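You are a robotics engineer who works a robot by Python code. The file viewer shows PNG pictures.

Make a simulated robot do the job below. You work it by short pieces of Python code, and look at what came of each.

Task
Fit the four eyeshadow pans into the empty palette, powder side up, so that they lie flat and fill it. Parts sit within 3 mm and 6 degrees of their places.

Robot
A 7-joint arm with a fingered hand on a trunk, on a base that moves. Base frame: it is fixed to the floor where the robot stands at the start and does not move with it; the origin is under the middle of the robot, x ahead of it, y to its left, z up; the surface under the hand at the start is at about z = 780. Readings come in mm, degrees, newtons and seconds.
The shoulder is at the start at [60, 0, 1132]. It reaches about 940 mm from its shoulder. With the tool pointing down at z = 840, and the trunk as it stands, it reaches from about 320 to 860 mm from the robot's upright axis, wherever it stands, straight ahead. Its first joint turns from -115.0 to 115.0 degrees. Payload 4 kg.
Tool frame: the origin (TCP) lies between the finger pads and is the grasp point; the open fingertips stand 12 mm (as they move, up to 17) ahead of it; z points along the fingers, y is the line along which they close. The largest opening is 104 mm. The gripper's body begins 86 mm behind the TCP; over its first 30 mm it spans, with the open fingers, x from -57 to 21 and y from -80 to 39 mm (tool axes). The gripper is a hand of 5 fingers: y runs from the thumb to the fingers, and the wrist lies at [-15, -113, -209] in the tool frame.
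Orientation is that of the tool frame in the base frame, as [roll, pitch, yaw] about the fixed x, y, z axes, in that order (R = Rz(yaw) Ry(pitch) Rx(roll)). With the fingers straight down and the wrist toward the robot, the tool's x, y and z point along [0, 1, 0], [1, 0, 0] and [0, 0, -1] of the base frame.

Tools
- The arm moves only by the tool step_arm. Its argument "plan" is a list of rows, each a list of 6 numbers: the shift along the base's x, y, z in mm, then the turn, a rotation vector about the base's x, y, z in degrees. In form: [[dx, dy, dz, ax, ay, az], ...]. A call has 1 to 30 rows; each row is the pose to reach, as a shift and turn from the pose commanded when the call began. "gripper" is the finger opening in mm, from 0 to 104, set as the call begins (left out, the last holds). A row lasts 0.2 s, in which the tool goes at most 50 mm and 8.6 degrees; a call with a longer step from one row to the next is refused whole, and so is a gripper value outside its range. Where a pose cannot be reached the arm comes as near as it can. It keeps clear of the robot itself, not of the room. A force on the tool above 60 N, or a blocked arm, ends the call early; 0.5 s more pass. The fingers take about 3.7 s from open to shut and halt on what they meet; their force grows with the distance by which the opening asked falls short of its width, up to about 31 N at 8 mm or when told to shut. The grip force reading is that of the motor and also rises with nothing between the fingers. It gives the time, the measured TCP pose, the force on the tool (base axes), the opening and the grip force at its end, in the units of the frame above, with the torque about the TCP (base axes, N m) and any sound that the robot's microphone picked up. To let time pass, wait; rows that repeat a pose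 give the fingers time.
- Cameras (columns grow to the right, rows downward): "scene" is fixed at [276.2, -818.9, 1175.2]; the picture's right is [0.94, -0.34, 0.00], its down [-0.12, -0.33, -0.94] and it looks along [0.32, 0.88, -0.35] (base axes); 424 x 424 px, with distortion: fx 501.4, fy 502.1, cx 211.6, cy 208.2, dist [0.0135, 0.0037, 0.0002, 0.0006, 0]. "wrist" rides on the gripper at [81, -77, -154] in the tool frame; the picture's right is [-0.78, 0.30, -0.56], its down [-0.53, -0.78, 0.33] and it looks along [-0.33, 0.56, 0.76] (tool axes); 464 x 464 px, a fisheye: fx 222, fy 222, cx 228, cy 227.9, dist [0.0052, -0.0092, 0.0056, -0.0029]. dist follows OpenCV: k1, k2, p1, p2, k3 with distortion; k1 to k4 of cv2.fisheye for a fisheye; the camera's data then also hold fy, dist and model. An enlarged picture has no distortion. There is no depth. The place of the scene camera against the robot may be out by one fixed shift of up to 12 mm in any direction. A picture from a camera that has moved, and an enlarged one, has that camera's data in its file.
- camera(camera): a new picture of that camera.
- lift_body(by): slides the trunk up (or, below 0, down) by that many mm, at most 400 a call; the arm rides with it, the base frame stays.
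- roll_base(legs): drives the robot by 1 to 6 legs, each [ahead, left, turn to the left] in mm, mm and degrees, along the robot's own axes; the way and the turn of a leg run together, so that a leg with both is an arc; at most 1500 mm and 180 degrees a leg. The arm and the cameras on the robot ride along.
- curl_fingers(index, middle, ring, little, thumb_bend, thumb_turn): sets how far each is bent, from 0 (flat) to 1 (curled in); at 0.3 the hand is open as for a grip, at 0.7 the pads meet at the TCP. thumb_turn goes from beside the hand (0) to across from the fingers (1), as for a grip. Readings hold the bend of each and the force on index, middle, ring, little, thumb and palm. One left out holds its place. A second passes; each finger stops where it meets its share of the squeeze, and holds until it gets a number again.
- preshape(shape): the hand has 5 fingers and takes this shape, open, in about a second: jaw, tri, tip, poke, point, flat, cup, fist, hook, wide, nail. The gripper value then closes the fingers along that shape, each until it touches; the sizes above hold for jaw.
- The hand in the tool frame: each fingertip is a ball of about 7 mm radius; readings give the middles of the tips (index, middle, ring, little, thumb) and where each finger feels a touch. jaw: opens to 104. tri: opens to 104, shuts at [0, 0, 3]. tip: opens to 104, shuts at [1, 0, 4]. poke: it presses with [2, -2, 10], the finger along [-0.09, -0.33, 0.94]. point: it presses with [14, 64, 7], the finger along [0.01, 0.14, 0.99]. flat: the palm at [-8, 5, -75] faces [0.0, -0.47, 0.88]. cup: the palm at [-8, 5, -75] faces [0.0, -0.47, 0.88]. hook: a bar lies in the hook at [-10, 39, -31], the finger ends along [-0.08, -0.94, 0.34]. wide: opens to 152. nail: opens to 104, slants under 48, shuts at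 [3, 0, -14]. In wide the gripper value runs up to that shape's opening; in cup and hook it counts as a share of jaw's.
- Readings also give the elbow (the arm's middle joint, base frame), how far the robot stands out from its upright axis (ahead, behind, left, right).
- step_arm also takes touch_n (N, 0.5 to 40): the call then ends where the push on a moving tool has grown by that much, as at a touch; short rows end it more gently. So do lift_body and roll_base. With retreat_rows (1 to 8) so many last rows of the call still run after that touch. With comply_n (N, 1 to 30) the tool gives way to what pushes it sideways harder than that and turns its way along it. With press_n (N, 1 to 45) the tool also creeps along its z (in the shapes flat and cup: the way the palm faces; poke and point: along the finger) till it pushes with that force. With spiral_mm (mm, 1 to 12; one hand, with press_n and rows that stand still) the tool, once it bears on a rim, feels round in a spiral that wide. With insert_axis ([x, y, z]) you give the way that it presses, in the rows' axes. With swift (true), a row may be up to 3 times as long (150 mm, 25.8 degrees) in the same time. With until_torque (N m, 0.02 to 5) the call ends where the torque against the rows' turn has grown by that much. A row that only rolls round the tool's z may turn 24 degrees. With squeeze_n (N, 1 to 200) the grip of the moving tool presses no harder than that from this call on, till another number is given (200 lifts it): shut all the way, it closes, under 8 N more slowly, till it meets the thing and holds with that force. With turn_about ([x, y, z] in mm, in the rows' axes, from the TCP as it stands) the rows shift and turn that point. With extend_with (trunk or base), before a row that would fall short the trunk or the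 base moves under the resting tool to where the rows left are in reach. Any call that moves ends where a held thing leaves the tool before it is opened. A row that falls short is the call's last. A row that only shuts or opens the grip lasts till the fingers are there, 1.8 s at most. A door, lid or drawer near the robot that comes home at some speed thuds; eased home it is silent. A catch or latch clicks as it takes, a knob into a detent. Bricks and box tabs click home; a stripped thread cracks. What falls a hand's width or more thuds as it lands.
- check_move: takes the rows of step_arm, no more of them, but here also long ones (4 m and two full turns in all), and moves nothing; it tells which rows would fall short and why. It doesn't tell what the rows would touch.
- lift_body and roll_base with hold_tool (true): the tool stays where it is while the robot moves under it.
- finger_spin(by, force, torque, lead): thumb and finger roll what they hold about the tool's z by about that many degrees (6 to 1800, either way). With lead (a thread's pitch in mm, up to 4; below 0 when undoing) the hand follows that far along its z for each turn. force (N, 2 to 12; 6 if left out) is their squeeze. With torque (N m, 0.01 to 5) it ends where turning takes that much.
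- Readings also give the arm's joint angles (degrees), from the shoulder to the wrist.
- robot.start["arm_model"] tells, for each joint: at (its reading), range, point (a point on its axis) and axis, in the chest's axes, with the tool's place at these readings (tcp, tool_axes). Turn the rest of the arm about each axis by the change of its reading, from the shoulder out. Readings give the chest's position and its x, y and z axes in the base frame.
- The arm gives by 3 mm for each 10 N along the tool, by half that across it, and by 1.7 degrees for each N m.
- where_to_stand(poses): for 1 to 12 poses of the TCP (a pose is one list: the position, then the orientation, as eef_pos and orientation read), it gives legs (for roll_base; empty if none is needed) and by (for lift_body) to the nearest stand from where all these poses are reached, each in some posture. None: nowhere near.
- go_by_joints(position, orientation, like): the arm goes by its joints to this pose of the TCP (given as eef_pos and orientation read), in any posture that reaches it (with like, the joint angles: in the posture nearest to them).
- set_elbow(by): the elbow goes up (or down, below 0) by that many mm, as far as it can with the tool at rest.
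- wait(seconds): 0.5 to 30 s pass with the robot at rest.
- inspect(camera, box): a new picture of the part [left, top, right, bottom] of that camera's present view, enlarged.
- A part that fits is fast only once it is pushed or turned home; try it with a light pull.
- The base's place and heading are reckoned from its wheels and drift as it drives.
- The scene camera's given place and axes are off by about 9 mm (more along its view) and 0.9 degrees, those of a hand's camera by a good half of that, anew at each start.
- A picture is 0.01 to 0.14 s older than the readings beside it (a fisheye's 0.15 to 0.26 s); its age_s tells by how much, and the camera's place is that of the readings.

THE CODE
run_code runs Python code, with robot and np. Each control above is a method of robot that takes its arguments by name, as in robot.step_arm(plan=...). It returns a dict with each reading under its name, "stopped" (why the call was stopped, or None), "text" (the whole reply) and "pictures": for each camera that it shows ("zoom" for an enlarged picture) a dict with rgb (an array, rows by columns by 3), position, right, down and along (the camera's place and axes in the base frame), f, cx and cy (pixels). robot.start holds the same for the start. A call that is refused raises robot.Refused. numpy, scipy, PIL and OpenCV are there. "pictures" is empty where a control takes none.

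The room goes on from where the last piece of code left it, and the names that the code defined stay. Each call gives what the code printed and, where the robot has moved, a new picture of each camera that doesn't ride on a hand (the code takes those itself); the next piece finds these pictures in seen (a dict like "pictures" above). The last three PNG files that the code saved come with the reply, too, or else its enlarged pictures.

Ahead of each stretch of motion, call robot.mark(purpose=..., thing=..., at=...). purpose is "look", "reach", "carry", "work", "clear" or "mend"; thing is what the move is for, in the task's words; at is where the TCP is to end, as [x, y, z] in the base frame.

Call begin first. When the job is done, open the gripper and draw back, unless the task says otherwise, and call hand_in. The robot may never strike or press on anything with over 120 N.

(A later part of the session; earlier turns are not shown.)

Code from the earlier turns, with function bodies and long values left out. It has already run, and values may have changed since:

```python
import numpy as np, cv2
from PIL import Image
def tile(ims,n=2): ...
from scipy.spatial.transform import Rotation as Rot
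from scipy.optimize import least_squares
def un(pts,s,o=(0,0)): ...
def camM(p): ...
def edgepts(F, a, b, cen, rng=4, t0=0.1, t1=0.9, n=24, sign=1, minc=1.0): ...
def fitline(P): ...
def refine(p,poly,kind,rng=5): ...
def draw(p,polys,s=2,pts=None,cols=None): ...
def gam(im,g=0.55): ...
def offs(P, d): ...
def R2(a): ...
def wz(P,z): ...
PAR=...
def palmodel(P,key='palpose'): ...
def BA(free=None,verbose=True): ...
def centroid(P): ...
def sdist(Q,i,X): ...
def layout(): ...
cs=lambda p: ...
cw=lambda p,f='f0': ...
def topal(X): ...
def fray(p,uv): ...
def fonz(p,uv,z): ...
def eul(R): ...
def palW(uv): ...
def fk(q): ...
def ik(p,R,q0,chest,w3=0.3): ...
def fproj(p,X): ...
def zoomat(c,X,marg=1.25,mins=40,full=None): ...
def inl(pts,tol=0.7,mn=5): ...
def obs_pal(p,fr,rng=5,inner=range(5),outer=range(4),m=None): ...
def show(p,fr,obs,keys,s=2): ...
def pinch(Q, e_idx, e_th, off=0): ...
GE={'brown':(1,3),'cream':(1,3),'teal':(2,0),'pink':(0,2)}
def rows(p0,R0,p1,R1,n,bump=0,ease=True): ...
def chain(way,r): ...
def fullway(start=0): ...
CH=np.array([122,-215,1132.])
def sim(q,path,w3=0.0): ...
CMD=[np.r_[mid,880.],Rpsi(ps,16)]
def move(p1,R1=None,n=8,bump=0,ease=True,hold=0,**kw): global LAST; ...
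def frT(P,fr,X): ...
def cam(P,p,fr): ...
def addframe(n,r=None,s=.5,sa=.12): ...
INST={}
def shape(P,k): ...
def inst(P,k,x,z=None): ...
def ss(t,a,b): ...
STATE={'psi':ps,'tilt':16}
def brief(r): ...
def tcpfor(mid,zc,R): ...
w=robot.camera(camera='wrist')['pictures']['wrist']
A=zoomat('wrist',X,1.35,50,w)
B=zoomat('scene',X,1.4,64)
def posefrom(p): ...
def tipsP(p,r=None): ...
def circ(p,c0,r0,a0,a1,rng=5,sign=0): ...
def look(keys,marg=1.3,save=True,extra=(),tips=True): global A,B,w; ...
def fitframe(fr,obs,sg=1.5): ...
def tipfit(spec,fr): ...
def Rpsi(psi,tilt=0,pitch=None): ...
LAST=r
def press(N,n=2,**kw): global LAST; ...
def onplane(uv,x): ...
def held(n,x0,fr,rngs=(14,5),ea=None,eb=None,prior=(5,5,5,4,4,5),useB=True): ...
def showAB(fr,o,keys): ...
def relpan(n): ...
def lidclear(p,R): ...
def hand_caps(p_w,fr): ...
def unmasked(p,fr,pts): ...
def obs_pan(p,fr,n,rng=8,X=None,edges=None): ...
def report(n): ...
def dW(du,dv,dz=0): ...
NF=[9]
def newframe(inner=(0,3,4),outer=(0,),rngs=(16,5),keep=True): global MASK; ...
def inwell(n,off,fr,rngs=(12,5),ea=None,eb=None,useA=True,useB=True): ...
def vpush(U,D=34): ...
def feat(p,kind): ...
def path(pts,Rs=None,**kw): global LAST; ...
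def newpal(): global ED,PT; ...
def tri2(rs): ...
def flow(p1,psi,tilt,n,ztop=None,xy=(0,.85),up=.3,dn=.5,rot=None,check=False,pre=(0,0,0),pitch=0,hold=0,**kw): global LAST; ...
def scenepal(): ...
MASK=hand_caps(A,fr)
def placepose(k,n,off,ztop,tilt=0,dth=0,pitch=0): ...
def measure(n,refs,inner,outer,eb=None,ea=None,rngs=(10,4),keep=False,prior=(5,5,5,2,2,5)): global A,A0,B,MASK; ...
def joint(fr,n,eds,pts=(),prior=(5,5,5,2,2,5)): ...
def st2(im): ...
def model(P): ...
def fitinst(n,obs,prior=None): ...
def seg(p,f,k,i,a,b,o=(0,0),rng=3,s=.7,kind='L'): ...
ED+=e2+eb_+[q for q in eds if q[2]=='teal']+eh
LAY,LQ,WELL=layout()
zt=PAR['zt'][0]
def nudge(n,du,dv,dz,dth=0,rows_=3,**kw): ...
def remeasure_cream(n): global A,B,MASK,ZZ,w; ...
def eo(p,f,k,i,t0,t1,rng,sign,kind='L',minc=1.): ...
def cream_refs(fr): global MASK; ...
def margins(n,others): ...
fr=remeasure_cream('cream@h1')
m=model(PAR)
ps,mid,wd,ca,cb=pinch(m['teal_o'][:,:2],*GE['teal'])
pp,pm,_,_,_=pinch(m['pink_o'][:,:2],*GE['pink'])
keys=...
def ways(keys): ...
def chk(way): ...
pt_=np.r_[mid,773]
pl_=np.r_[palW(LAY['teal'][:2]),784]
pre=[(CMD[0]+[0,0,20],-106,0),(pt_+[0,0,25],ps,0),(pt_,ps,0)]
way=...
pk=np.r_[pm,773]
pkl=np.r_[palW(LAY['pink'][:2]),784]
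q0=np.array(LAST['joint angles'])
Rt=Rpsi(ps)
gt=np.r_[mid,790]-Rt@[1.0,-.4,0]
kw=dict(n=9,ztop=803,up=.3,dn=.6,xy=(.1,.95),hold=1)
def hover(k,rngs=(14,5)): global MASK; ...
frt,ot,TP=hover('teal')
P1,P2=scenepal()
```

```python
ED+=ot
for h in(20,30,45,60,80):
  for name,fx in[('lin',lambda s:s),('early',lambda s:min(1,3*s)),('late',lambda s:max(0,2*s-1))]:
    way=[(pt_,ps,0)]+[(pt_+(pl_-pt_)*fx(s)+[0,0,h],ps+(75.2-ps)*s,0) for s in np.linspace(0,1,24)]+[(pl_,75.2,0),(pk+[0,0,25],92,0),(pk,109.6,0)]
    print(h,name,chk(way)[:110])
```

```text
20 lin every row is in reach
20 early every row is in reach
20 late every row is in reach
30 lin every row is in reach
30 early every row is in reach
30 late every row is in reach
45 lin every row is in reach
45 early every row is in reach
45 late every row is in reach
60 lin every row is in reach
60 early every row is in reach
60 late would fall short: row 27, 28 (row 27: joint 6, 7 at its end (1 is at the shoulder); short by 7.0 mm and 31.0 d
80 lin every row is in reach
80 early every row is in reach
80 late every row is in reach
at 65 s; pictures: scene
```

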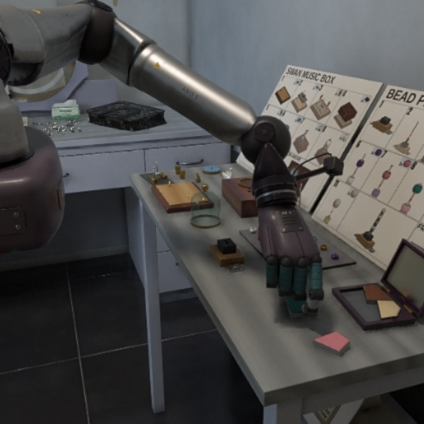

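```python
r=move(np.r_[CMD[0][:2]+[.2,.4],780.0],n=3,touch_n=3);brief(r)
if not r['stopped']:
    r=move(np.r_[CMD[0][:2],774.0],n=3,gripper=48.5,touch_n=4);brief(r)
    if r['eef_pos'][2]<778:
        r=press(3,n=3);brief(r)
look(['teal'],marg=1.3)
```

```text
time: 66.0
eef_pos: [581.7, -260.6, 780.8]
orientation: [179.9, 0.1, -5.4]
force: [0.3, 0.7, -1.2]
wrist_torque: [-0.01, 0.0, -0.03]
finger_gap: 54.5
grip_force: 0.2
bend: [0.55, 0.93, 0.95, 0.96, 0.38, 1.0]
finger forces: [0.0, 0.1, 0.0, 0.0, 0.0, 0.0]
fingertips: [[-0.3, 34.1, -8.5], [-8.8, -3.9, -47.0], [-25.6, -6.4, -55.4], [-36.4, -8.4, -62.1], [0.4, -34.9, -10.5]]
joint angles: [-58.6, 88.5, -63.4, 105.0, 56.2, 44.6, 72.1]
chest position: [122.1, -214.6, 1135.4]
cmd [ 580.66 -262.14  780.  ] [180.    0.   -5.3]
time: 67.0
eef_pos: [582.1, -261.2, 775.8]
orientation: [179.9, 0.1, -5.4]
force: [-0.4, -0.1, -0.3]
wrist_torque: [-0.01, -0.01, 0.04]
finger_gap: 48.5
grip_force: 0.2
bend: [0.59, 0.93, 0.95, 0.96, 0.38, 1.0]
finger forces: [0.0, 0.1, 0.0, 0.1, 0.0, 0.0]
fingertips: [[0.8, 31.3, -14.2], [-8.8, -3.9, -47.0], [-25.6, -6.4, -55.4], [-36.5, -8.4, -60.3], [1.7, -31.4, -14.1]]
joint angles: [-58.5, 89.0, -62.8, 104.6, 56.5, 44.3, 72.5]
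chest position: [122.1, -214.6, 1135.4]
cmd [ 580.66 -262.14  774.  ] [180.    0.   -5.3]
time: 67.8
eef_pos: [581.5, -261.4, 775.0]
orientation: [180.0, 0.0, -5.3]
force: [0.8, -0.3, 2.9]
mean force: [-0.2, 0.14, 0.87]
wrist_torque: [0.06, -0.02, 0.01]
finger_gap: 48.8
grip_force: 0.0
bend: [0.59, 0.93, 0.95, 0.96, 0.38, 1.0]
finger forces: [0.3, 0.0, 0.0, 0.1, 2.9, 0.1]
fingertips: [[1.5, 31.9, -13.9], [-8.8, -3.9, -47.0], [-25.6, -6.4, -55.4], [-36.5, -8.4, -60.3], [1.7, -31.4, -14.1]]
touch: [-, -, -, -, [-2.9, -27.7, -5.4]]
joint angles: [-58.4, 89.1, -62.7, 104.5, 56.5, 44.1, 72.5]
chest position: [121.9, -214.6, 1135.5]
cmd [ 580.66 -262.14  774.  ] [180.    0.   -5.3]
picture pose [ 581.81 -262.06  774.68] [-179.86    0.18   -5.44]
at 68 s; pictures: scene, a.png, b.png
```

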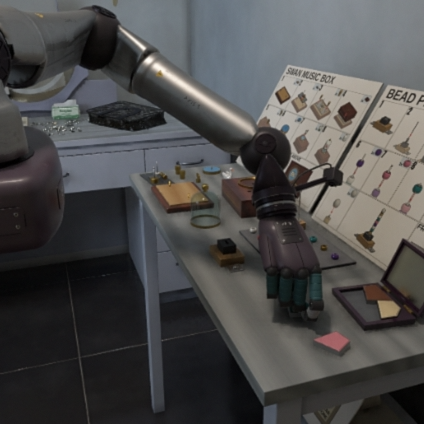

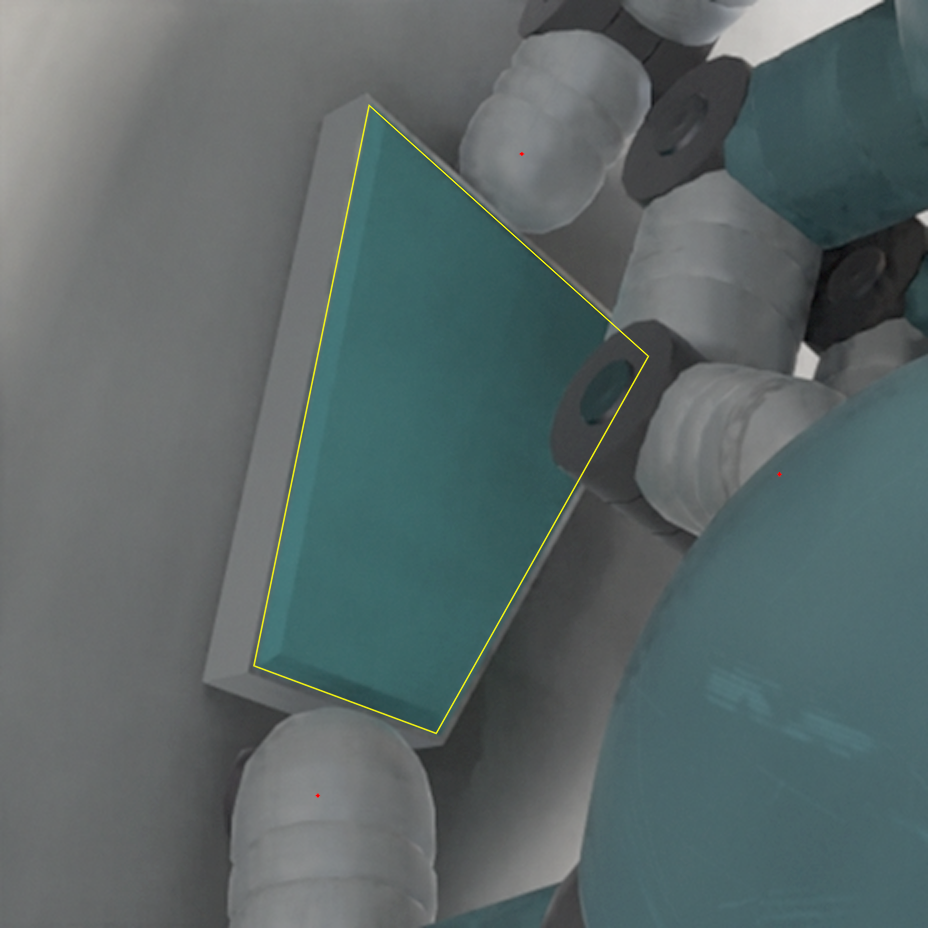

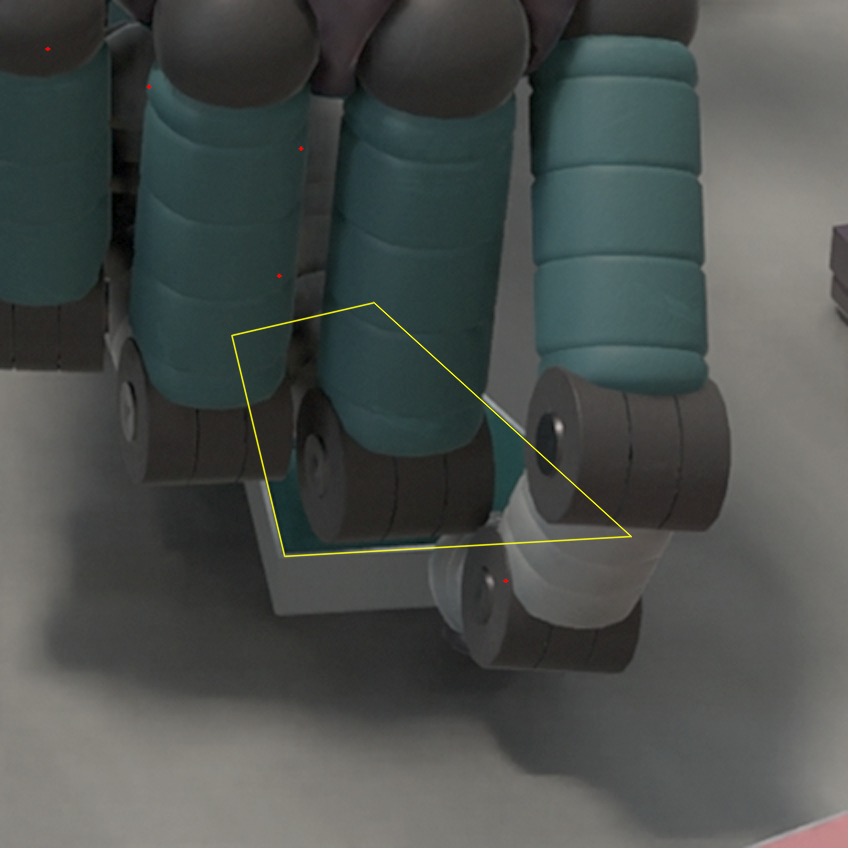

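```python
r=press(3,n=2,gripper=0,squeeze_n=5);brief(r)
if 42<r['finger_gap']<49:
    CMD[0][2]=r['eef_pos'][2]-1.7
    tgt=palW(LAY['teal'][:2])
    robot.mark(purpose='carry',thing='teal eyeshadow pan',at=[float(tgt[0]),float(tgt[1]),784.])
    r=move(CMD[0]+[0,0,24],n=3,ease=False);brief(r)
INST['teal@h']=('teal','free');PAR['teal@h']=np.r_[centroid(m['teal_o']),zt+28,0,0,0]
look(['teal@h'],marg=1.4,save=False)
fr='f%d'%NF[0];NF[0]+=1;addframe(fr);MASK=hand_caps(A,fr)
o=held('teal@h',PAR['teal@h'],fr,(16,5),eb=[2,3],prior=(5,5,2,3,3,5));showAB(fr,o,['teal@h_o','teal@h_b'])
```

```text
time: 69.3
eef_pos: [581.4, -261.4, 773.4]
orientation: [179.9, 0.1, -5.4]
force: [-0.4, -0.5, 0.9]
mean force: [0.03, 0.02, 2.3]
wrist_torque: [0.01, 0.02, -0.02]
finger_gap: 43.6
grip_force: 5.2
bend: [0.62, 0.98, 0.99, 1.0, 0.41, 1.0]
finger forces: [6.5, 0.0, 0.1, 0.0, 5.5, 0.1]
fingertips: [[1.7, 29.5, -14.7], [-9.4, -3.7, -54.2], [-25.5, -6.0, -62.8], [-35.2, -7.5, -67.8], [0.6, -29.3, -14.5]]
touch: [[3.1, 25.4, -12.6], -, -, -, [2.4, -24.3, -14.1]]
joint angles: [-58.4, 89.2, -62.6, 104.5, 56.5, 44.1, 72.7]
chest position: [122.0, -214.7, 1135.4]
cmd [ 580.66 -262.14  774.  ] [180.    0.   -5.3]
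time: 70.4
eef_pos: [580.6, -261.3, 797.1]
orientation: [179.9, 0.1, -5.3]
force: [-0.2, -0.1, -0.1]
wrist_torque: [-0.02, 0.01, 0.0]
finger_gap: 43.6
grip_force: 5.3
bend: [0.62, 1.0, 1.0, 1.0, 0.41, 1.0]
finger forces: [5.2, 0.0, 0.0, 0.0, 5.2, 0.0]
fingertips: [[1.7, 29.5, -14.7], [-9.3, -3.6, -56.0], [-25.7, -4.6, -64.4], [-36.8, -5.9, -69.0], [1.3, -29.7, -15.2]]
touch: [[2.3, 25.0, -13.8], -, -, -, [1.9, -24.6, -13.8]]
joint angles: [-58.9, 86.6, -64.6, 106.1, 54.8, 45.2, 71.5]
chest position: [122.0, -214.6, 1135.4]
cmd [ 580.66 -262.14  795.7 ] [180.    0.   -5.3]
picture pose [ 581.74 -262.66  797.78] [179.94   0.21  -5.4 ]
teal@h [ 582.46 -266.61  810.98   -0.09    1.04    0.45] rms 0.87 [('f21', 0, 4), ('f21', 1, 28), ('f21', 2, 15), ('f21', 3, 27), ('s', 2, 11), ('s', 3, 16)]
teal@h [ 582.62 -266.89  811.31    1.45    1.23   -0.55] rms 0.61 [('f21', 1, 28), ('f21', 2, 16), ('f21', 3, 28), ('s', 2, 10), ('s', 3, 15)]
at 70 s; pictures: scene, a.png, b.png
```

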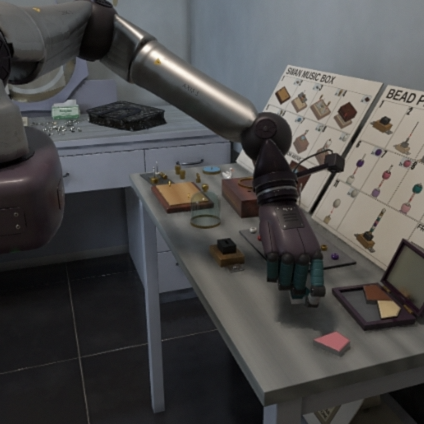

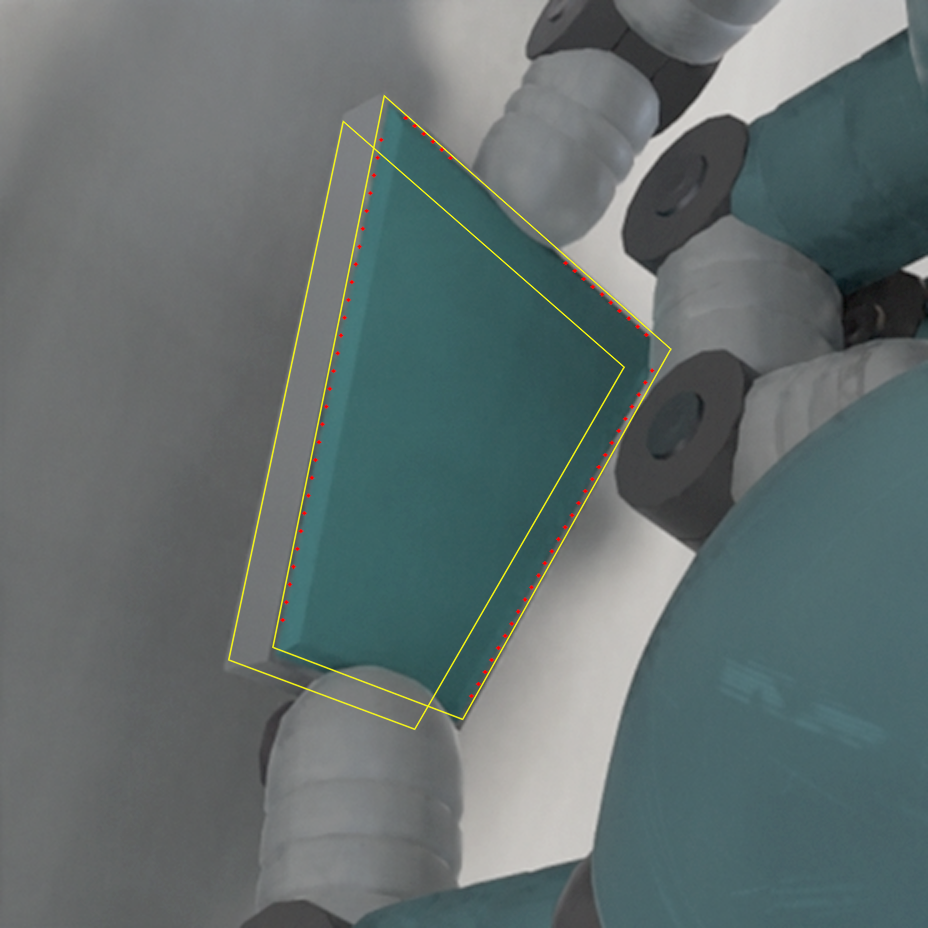

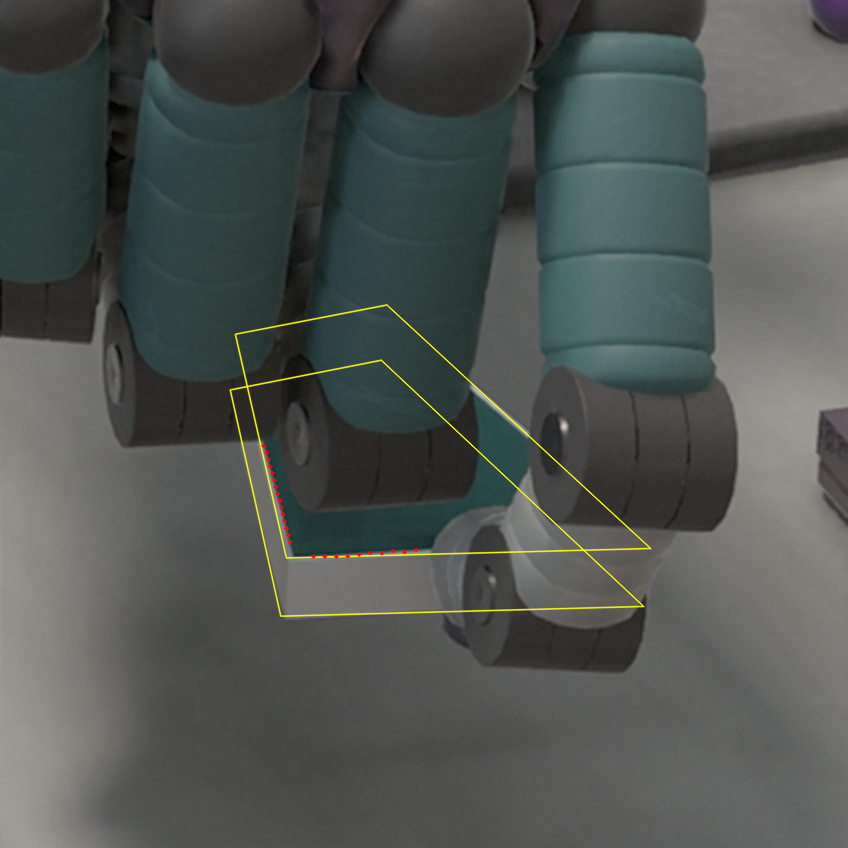

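```python
PAR['teal@h']=np.array([582.5,-266.4,810.8,0,0,0])
pf,psi=placepose('teal','teal@h',np.array([-.8,-.8]),zt+16.5+7.1,0);print(pf,psi,lidclear(pf-[0,0,7],Rpsi(psi)))
kw=dict(n=26,ztop=802,up=.2,dn=.75,xy=(0,.92),rot=(0,.95),hold=2)
if flow(pf,psi,0,check=True,**kw):
    r=flow(pf,psi,0,**kw);print(r['text'])
    PAR['teal@h']=np.r_[palW(LAY['teal'][:2]+[-.8,-.8]),zt+23.6,0,0,LAY['teal'][2]+PAR['palpose'][2]]
    look(['wall'],marg=1.2,extra=['teal@h','outer','brown@p','cream@p'])
```

```text
[ 664.4  -317.72  789.47] 75.0330479070078 [13.15 14.89 23.49 20.41 29.61 19.83 48.08 56.17 41.07 55.63]
max step 6.289455936803321 8.112880832724684
every row is in reach
fingertips at the last pose, as now bent (base frame): [[671.0, -289.0, 805.0], [673.0, -323.0, 848.0], [688.0, -329.0, 855.0], [699.0, -333.0, 860.0], [656.0, -346.0, 806.0]]
time: 76.7
eef_pos: [665.0, -316.7, 791.1]
orientation: [179.9, -0.1, 164.9]
force: [0.5, 0.0, -0.1]
mean force: [0.07, -0.05, 0.01]
wrist_torque: [0.0, 0.03, 0.01]
finger_gap: 43.6
grip_force: 5.1
shape: nail
bend: [0.62, 1.0, 1.0, 1.0, 0.41, 1.0]
finger forces: [5.3, 0.0, 0.1, 0.0, 5.2, 0.1]
fingertips: [[1.7, 29.5, -14.7], [-9.3, -3.6, -56.0], [-25.7, -4.6, -64.4], [-36.8, -5.9, -69.0], [1.3, -29.7, -15.2]]
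touch: [[1.7, 24.5, -13.8], -, -, -, [1.2, -24.1, -14.4]]
joint angles: [28.1, 64.3, 5.0, 81.1, -137.2, -51.3, 47.1]
elbow: [462.8, -368.8, 1287.5]
joints allow a turn about the tool's z of: [50.0, -250.0]
trunk travel left (down, up): [-716.0, 274.0]
robot x, y, heading: [123.1, -215.3, -0.3]
stands out: [610.0, 276.0, 276.0, 280.0]
chest position: [122.1, -216.3, 1135.6]
chest axes: [[1.0, -0.0008, -0.0019], [0.0008, 1.0, 0.0002], [0.0019, -0.0002, 1.0]]
picture pose [ 665.7  -318.85  791.47] [179.78   0.05 164.94]
at 77 s; pictures: scene, a.png, b.png
```

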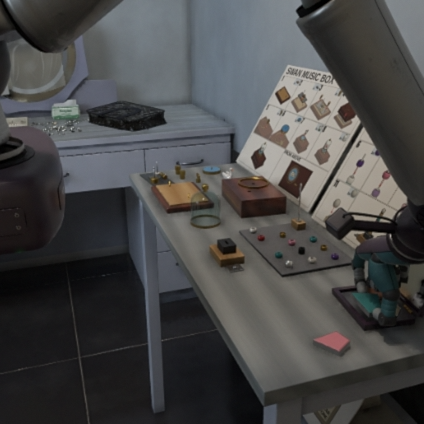

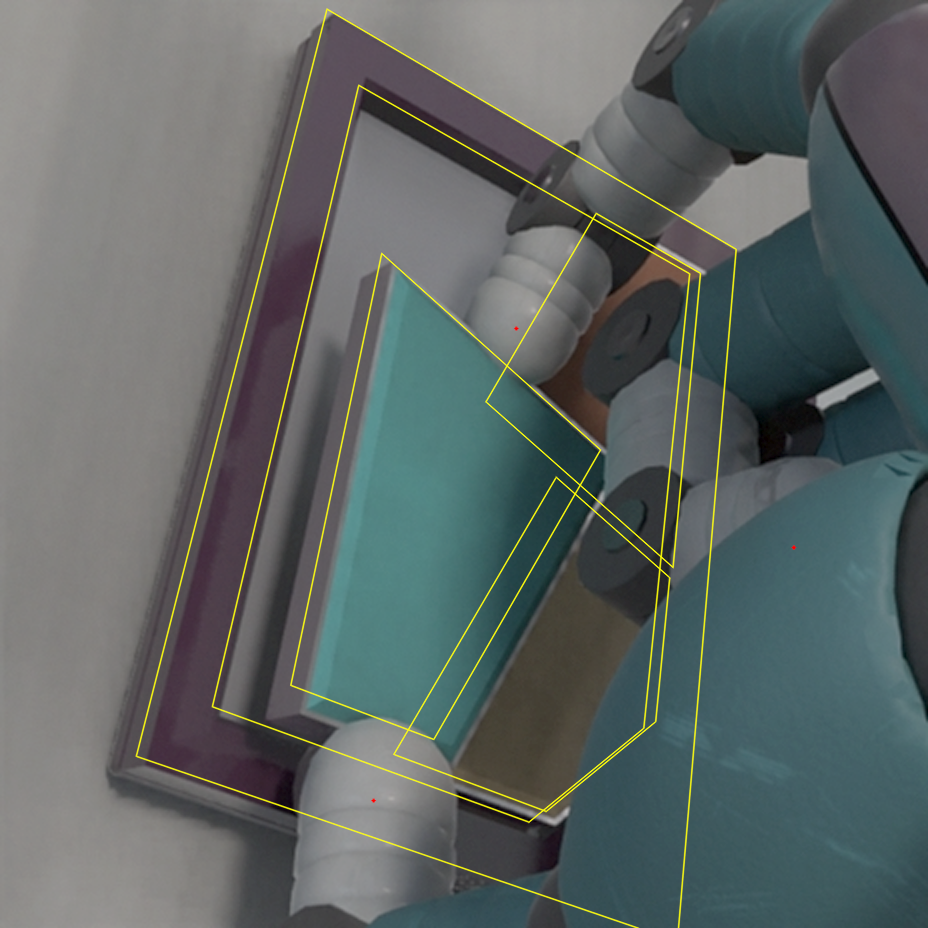

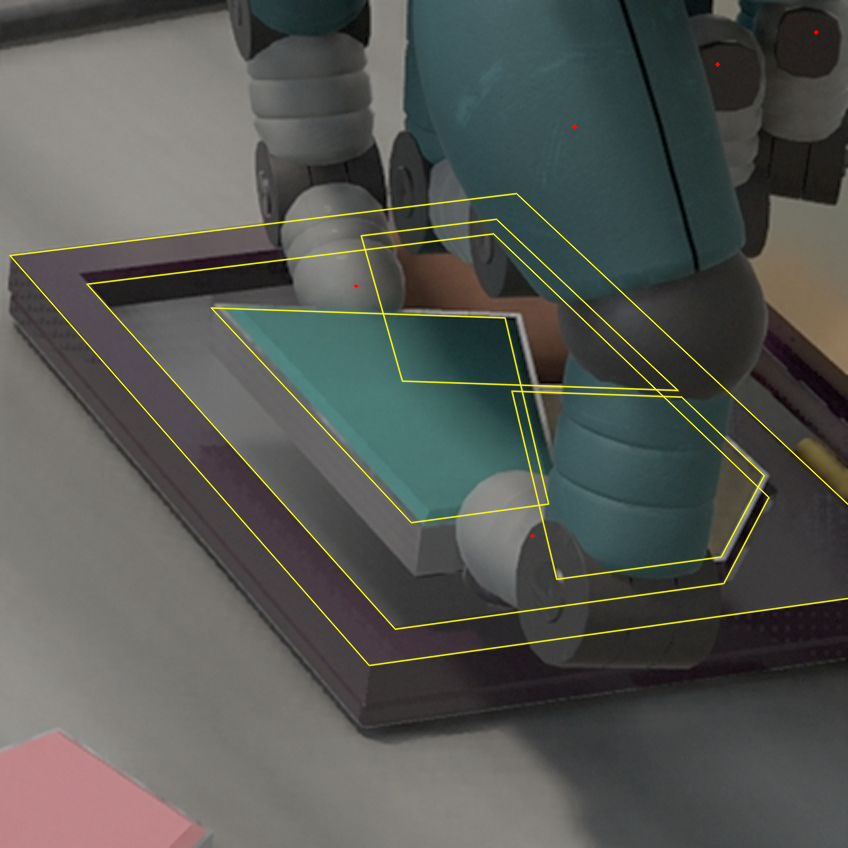

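```python
def measure_teal(n='teal@h'):
    global A,B,MASK,A0
    look(['wall'],marg=1.2,save=False);A0=A
    fr='f%d'%NF[0];NF[0]+=1;addframe(fr,s=1,sa=.2);m=model(PAR)
    X=np.vstack([m[n+'_o'],wz(palW(LQ['teal']),zt+8)]);A=zoomat('wrist',X,1.2,50,w);B=zoomat('scene',X,1.1,56)
    for rng in(12,4):
        MASK=hand_caps(A,fr)
        o=eo(A0,fr,'outer',0,.04,.4,rng,-1)+eo(A0,fr,'floor',0,.08,.38,rng,1)+eo(A0,fr,'wall',4,.05,.92,rng,1)+eo(A,fr,'wall',4,.03,.7,rng,1)+eo(A,fr,'wall',3,.86,.98,rng,1)
        o+=obs_pan(A0,fr,'cream@p',rng,edges=[2])
        fitframe(fr,o,1.)
    MASK=hand_caps(A,fr)
    TP=frT(PAR,fr,tipsP(A));print('tips',topal(TP[0]),topal(TP[4]),'tcp-cmd',frT(PAR,fr,posefrom(A)[0])-CMD[0])
    o2=held(n,PAR[n],fr,(12,4),prior=(5,5,5,2,2,5));showAB(fr,o+o2,[n+'_o',n+'_b','wall','cream@p_o'])
    out=report(n);margins(n,['brown@p','cream@p']);return fr,o,out
PAR['teal@h'][:3]+=[1,-.7,.7]
fr,o,(off,dth)=measure_teal()
```

```text
picture pose [ 665.7  -318.85  791.47] [179.78   0.05 164.94]
f22 [-0.5   0.98 -1.   -0.03  0.04 -0.15] rms 0.31250242165446546
f22 [-0.5   0.97 -1.   -0.03  0.03 -0.15] rms 0.31354084810329413
tips [19.56 51.65 24.28] [11.13 -6.95 24.6 ] tcp-cmd [ 0.8  -0.15  0.99]
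teal@h [ 664.1  -314.68  805.12    0.95   -0.25  170.77] rms 0.39 [('f22', 1, 28), ('f22', 2, 15), ('f22', 3, 26), ('s', 1, 28), ('s', 2, 10)]
teal@h [ 664.09 -314.7   805.11    1.04   -0.2   170.84] rms 0.42 [('f22', 1, 28), ('f22', 2, 15), ('f22', 3, 27), ('s', 1, 28), ('s', 2, 10)]
teal@h bottom centroid offset (u,v) [ 0.17 -2.06] dtheta 0.51 bottom z [16.6  16.57 17.55 17.4 ]
corner offsets [ 0.4  -2.01  0.4  -2.18 -0.07 -2.19  0.03 -1.87]
margins {'wall3': -1.22, 'wall4': 0.9, 'brown@p': 2.08, 'cream@p': -0.27}
at 77 s; pictures: a.png, b.png
```

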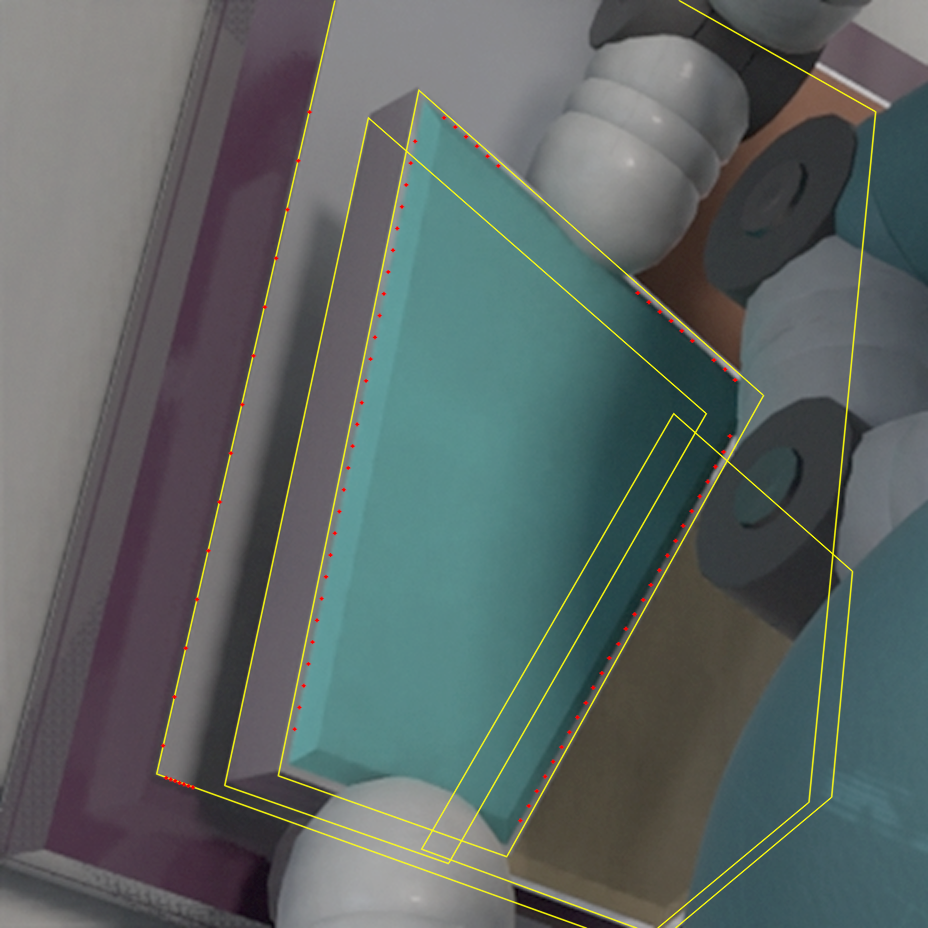

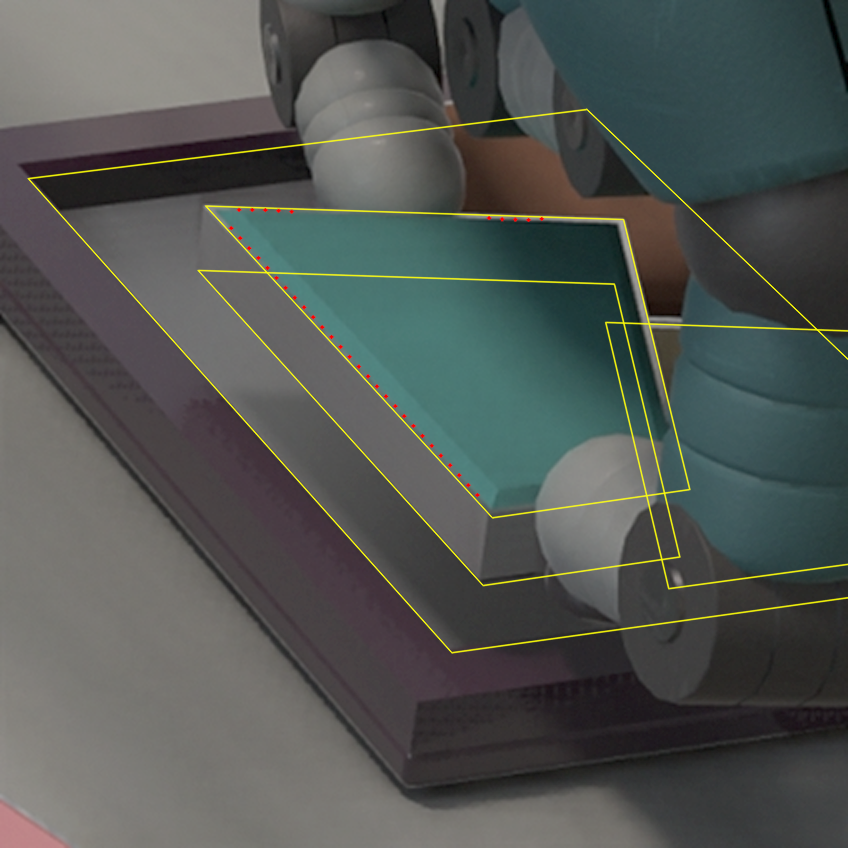

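```python
eds=o+obs_pan(A,fr,'teal@h',4)+obs_pan(B,'s','teal@h',4)
pts=[('s',B,'teal@h_o',1,un((492,511),2),.7),('s',B,'teal@h_b',1,un((483,580),2),1),('s',B,'teal@h_o',3,un((625,218),2),.7),(fr,A,'teal@h_o',1,un((279,772),2),1),(fr,A,'teal@h_b',1,un((225,784),2),1)]
off,dth=joint(fr,'teal@h',eds,pts)
d=np.array([-.8,-.75])-off;print(d)
R1=Rot.from_euler('z',-dth,degrees=True).as_matrix()@CMD[1]
pts_=[CMD[0]+dW(d[0],d[1],z) for z in(-.5,-1.8,-3.5,-5,-5.8,-5.8)]
r=path(pts_,[R1]*6,touch_n=2);STATE['psi']-=dth;brief(r)
PAR['teal@h'][:3]+=dW(d[0],d[1],-5.8);PAR['teal@h'][5]-=dth
fr,o,(off,dth)=measure_teal()
```

```text
f22 [  -0.44    1.     -1.08   -0.01   -0.04   -0.14  663.95 -314.68  805.34    0.51   -0.14  170.58] sd [0.14 0.11 0.13 0.2  0.23 0.17]
[('f22', 'outer', 0, 0.0), ('f22', 'floor', 0, 0.0), ('f22', 'wall', 4, -0.3), ('f22', 'wall', 4, 0.2), ('f22', 'wall', 3, -0.2), ('f22', 'cream@p', 2, 0.4), ('f22', 'teal@h', 1, -0.0), ('f22', 'teal@h', 2, -0.1), ('f22', 'teal@h', 3, 0.1), ('s', 'teal@h', 1, -0.5), ('s', 'teal@h', 2, -0.1)] [[-1.9, 1.2], [-1.3, 0.4], [-1.5, 0.7], [-0.0, 0.2], [-0.1, -0.4]]
teal@h bottom centroid offset (u,v) [ 0.02 -2.12] dtheta 0.25 bottom z [17.07 17.04 17.52 17.48]
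corner offsets [ 0.14 -2.1   0.14 -2.18 -0.09 -2.18 -0.04 -2.02]
[-0.82  1.37]
time: 78.1
eef_pos: [664.2, -315.3, 784.1]
orientation: [179.9, -0.1, 164.9]
force: [1.0, 0.7, -0.8]
wrist_torque: [-0.01, -0.01, 0.02]
finger_gap: 43.6
grip_force: 4.9
bend: [0.62, 1.0, 1.0, 1.0, 0.41, 1.0]
finger forces: [5.3, 0.1, 0.1, 0.0, 5.2, 0.0]
fingertips: [[1.7, 29.5, -14.7], [-9.3, -3.6, -56.0], [-25.7, -4.6, -64.4], [-36.8, -5.9, -69.0], [1.3, -29.7, -15.2]]
touch: [[1.7, 24.7, -14.2], -, -, -, [1.2, -24.1, -13.8]]
joint angles: [28.0, 64.9, 5.1, 81.1, -136.9, -50.7, 46.6]
chest position: [122.1, -216.3, 1135.6]
cmd [ 663.74 -316.26  783.67] [180.     0.   164.78]
picture pose [ 664.14 -317.86  784.89] [179.86  -0.07 164.84]
f23 [-2.52  0.64  2.    0.26 -0.28  1.02] rms 1.6682955654385352
f23 [-2.64  0.42  2.22  0.26 -0.29  0.74] rms 1.705002361006166
tips [15.42 51.62 21.06] [ 7.8  -7.09 21.08] tcp-cmd [-2.21 -1.18  3.43]
teal@h [ 660.24 -313.76  802.15   -2.15    0.18  169.69] rms 1.35 [('f23', 1, 28), ('f23', 2, 14), ('f23', 3, 27), ('s', 1, 28), ('s', 2, 13)]
teal@h [ 660.22 -313.56  802.23   -2.93    0.    169.39] rms 1.14 [('f23', 1, 28), ('f23', 2, 16), ('f23', 3, 27), ('s', 1, 22), ('s', 2, 13)]
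teal@h bottom centroid offset (u,v) [-3.78 -1.86] dtheta -0.94 bottom z [15.59 15.46 12.77 13.58]
corner offsets [-4.22 -1.9  -4.22 -1.59 -3.34 -1.67 -3.53 -2.25]
margins {'wall3': -0.92, 'wall4': -3.13, 'brown@p': 3.29, 'cream@p': 3.09}
at 78 s; pictures: scene, a.png, b.png
```

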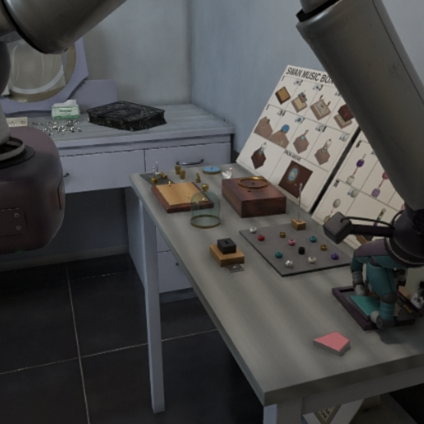

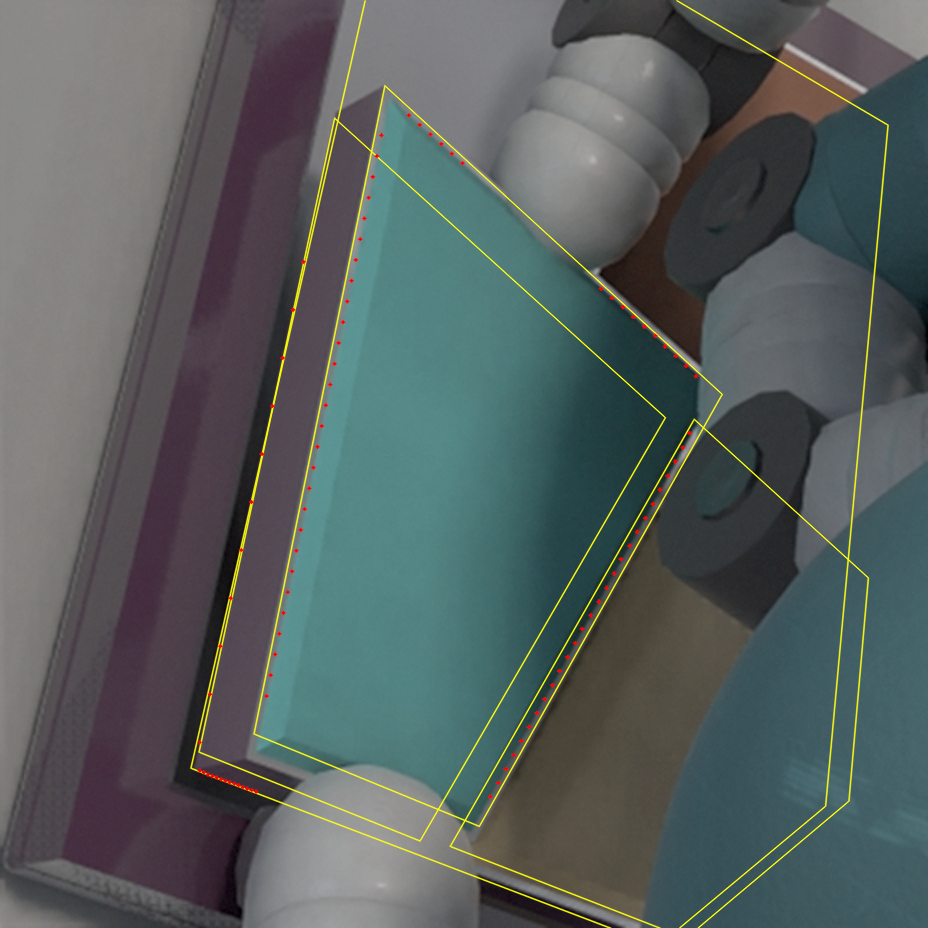

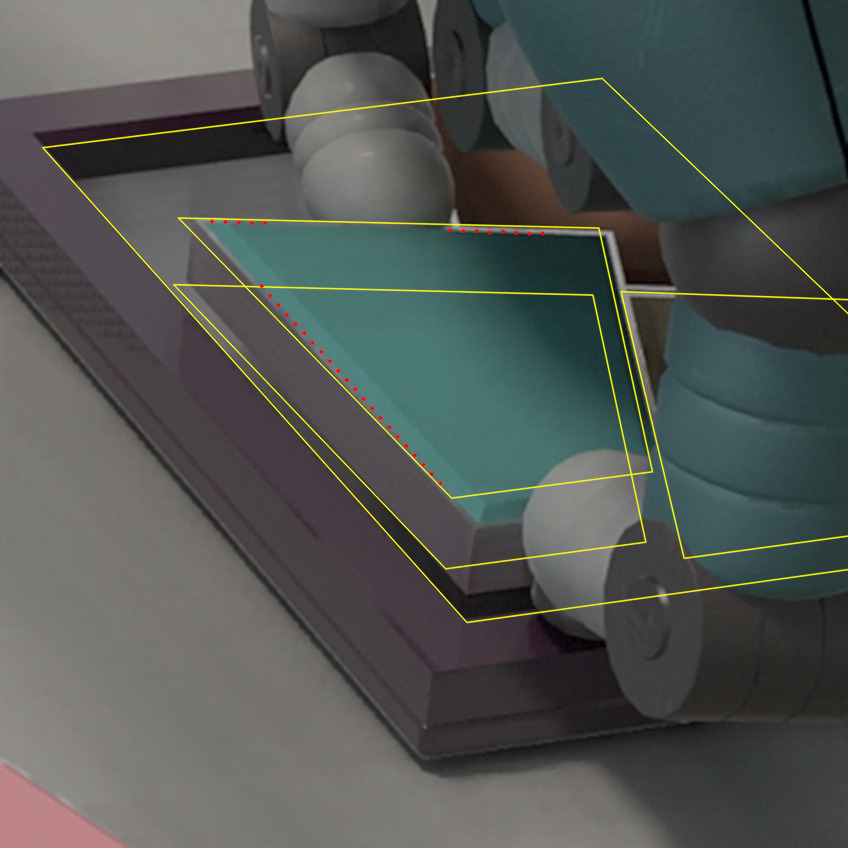

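```python
PAR[fr]=np.zeros(6)
for rng in(10,4):
    o=eo(A0,fr,'outer',0,.04,.4,rng,-1)+eo(A0,fr,'floor',0,.08,.38,rng,1)+eo(A0,fr,'wall',4,.68,.92,rng,1)+obs_pan(A0,fr,'cream@p',rng,edges=[2]);fitframe(fr,o,1.)
o+=[seg(A,fr,'wall',4,(176,765),(262,390))]
MASK=hand_caps(A,fr)
PAR['teal@h']=np.r_[palW(LAY['teal'][:2]+[-.8,-.8]),zt+18.6,0,0,LAY['teal'][2]+PAR['palpose'][2]]
pts=[('s',B,'teal@h_o',1,un((475,526),2),.7),('s',B,'teal@h_b',1,un((466,594),2),1),('s',B,'teal@h_o',3,un((613,231),2),.7),('s',B,'teal@h_o',2,un((196,219),2),1),(fr,A,'teal@h_o',1,un((245,758),2),1),(fr,A,'teal@h_b',1,un((191,768),2),1)]
off,dth=joint(fr,'teal@h',o+obs_pan(A,fr,'teal@h',10)+obs_pan(B,'s','teal@h',8),pts);margins('teal@h',['brown@p','cream@p'])
showAB(fr,o,['teal@h_o','teal@h_b','wall','cream@p_o'])
```

```text
f23 [-0.12  1.55  0.78  0.   -0.02  0.04] rms 0.26920083959131896
f23 [-0.12  1.54  0.79  0.   -0.02  0.04] rms 0.258950531869598
wall 4 10; f23 [   0.17    1.85    0.03    0.3    -0.14    0.    663.08 -312.79  799.76    0.35   -0.3   170.27] sd [0.13 0.15 0.14 0.18 0.22 0.12]
[('f23', 'outer', 0, 0.1), ('f23', 'floor', 0, 0.1), ('f23', 'wall', 4, -0.1), ('f23', 'cream@p', 2, 0.2), ('f23', 'wall', 4, -0.1), ('f23', 'teal@h', 1, 0.2), ('f23', 'teal@h', 2, -0.2), ('f23', 'teal@h', 3, -0.2), ('s', 'teal@h', 1, -0.5), ('s', 'teal@h', 2, 0.0)] [[-0.4, 0.4], [0.1, 0.2], [-0.1, 0.5], [-0.3, -0.4], [0.5, -0.5], [0.9, 0.3]]
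teal@h bottom centroid offset (u,v) [-1.04 -0.37] dtheta -0.06 bottom z [11.57 11.48 11.84 11.93]
corner offsets [-1.07 -0.37 -1.07 -0.35 -1.02 -0.35 -1.03 -0.39]
margins {'wall3': 0.61, 'wall4': -0.04, 'brown@p': 0.94, 'cream@p': 1.5}
at 78 s; pictures: a.png, b.png
```

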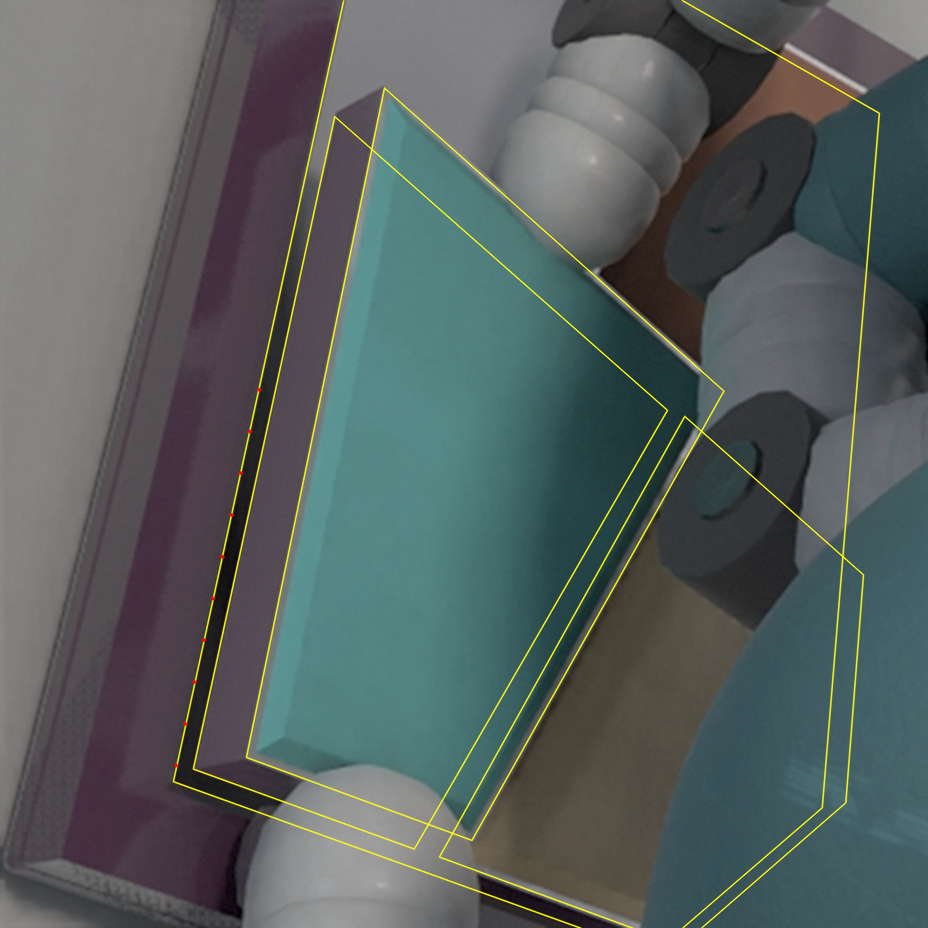

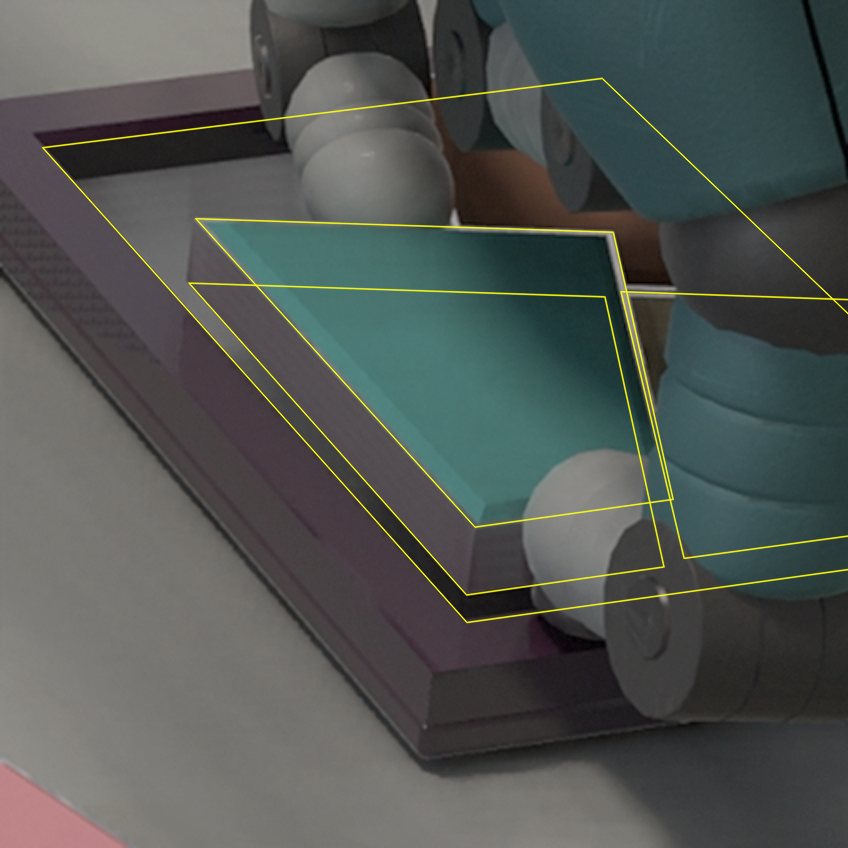

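```python
robot.mark(purpose='clear',thing='teal eyeshadow pan',at=(CMD[0]+[0,0,2]).tolist())
r=path([CMD[0]+[0,0,z] for z in(1,2,2)],gripper=51.5);brief(r)
look(['wall'],marg=1.2,extra=['outer'])
```

```text
time: 79.3
eef_pos: [664.5, -317.0, 787.3]
orientation: [179.9, -0.1, 164.9]
force: [-0.2, 0.4, 1.0]
wrist_torque: [-0.05, 0.0, -0.04]
finger_gap: 51.9
grip_force: 0.1
bend: [0.57, 0.97, 0.99, 1.0, 0.38, 1.0]
finger forces: [0.0, 0.1, 0.0, 0.0, 1.8, 0.0]
fingertips: [[0.0, 33.0, -11.1], [-9.4, -4.0, -53.3], [-25.0, -5.4, -61.3], [-36.0, -7.7, -67.5], [1.1, -33.8, -11.9]]
touch: [-, -, -, -, [-3.0, -29.2, -2.4]]
joint angles: [28.0, 64.7, 4.9, 81.1, -136.9, -50.9, 46.8]
chest position: [121.9, -216.2, 1135.7]
cmd [ 663.74 -316.26  785.67] [180.     0.   164.78]
picture pose [ 665.08 -316.27  788.4 ] [179.77   0.14 164.9 ]
at 79 s; pictures: scene, a.png, b.png
```

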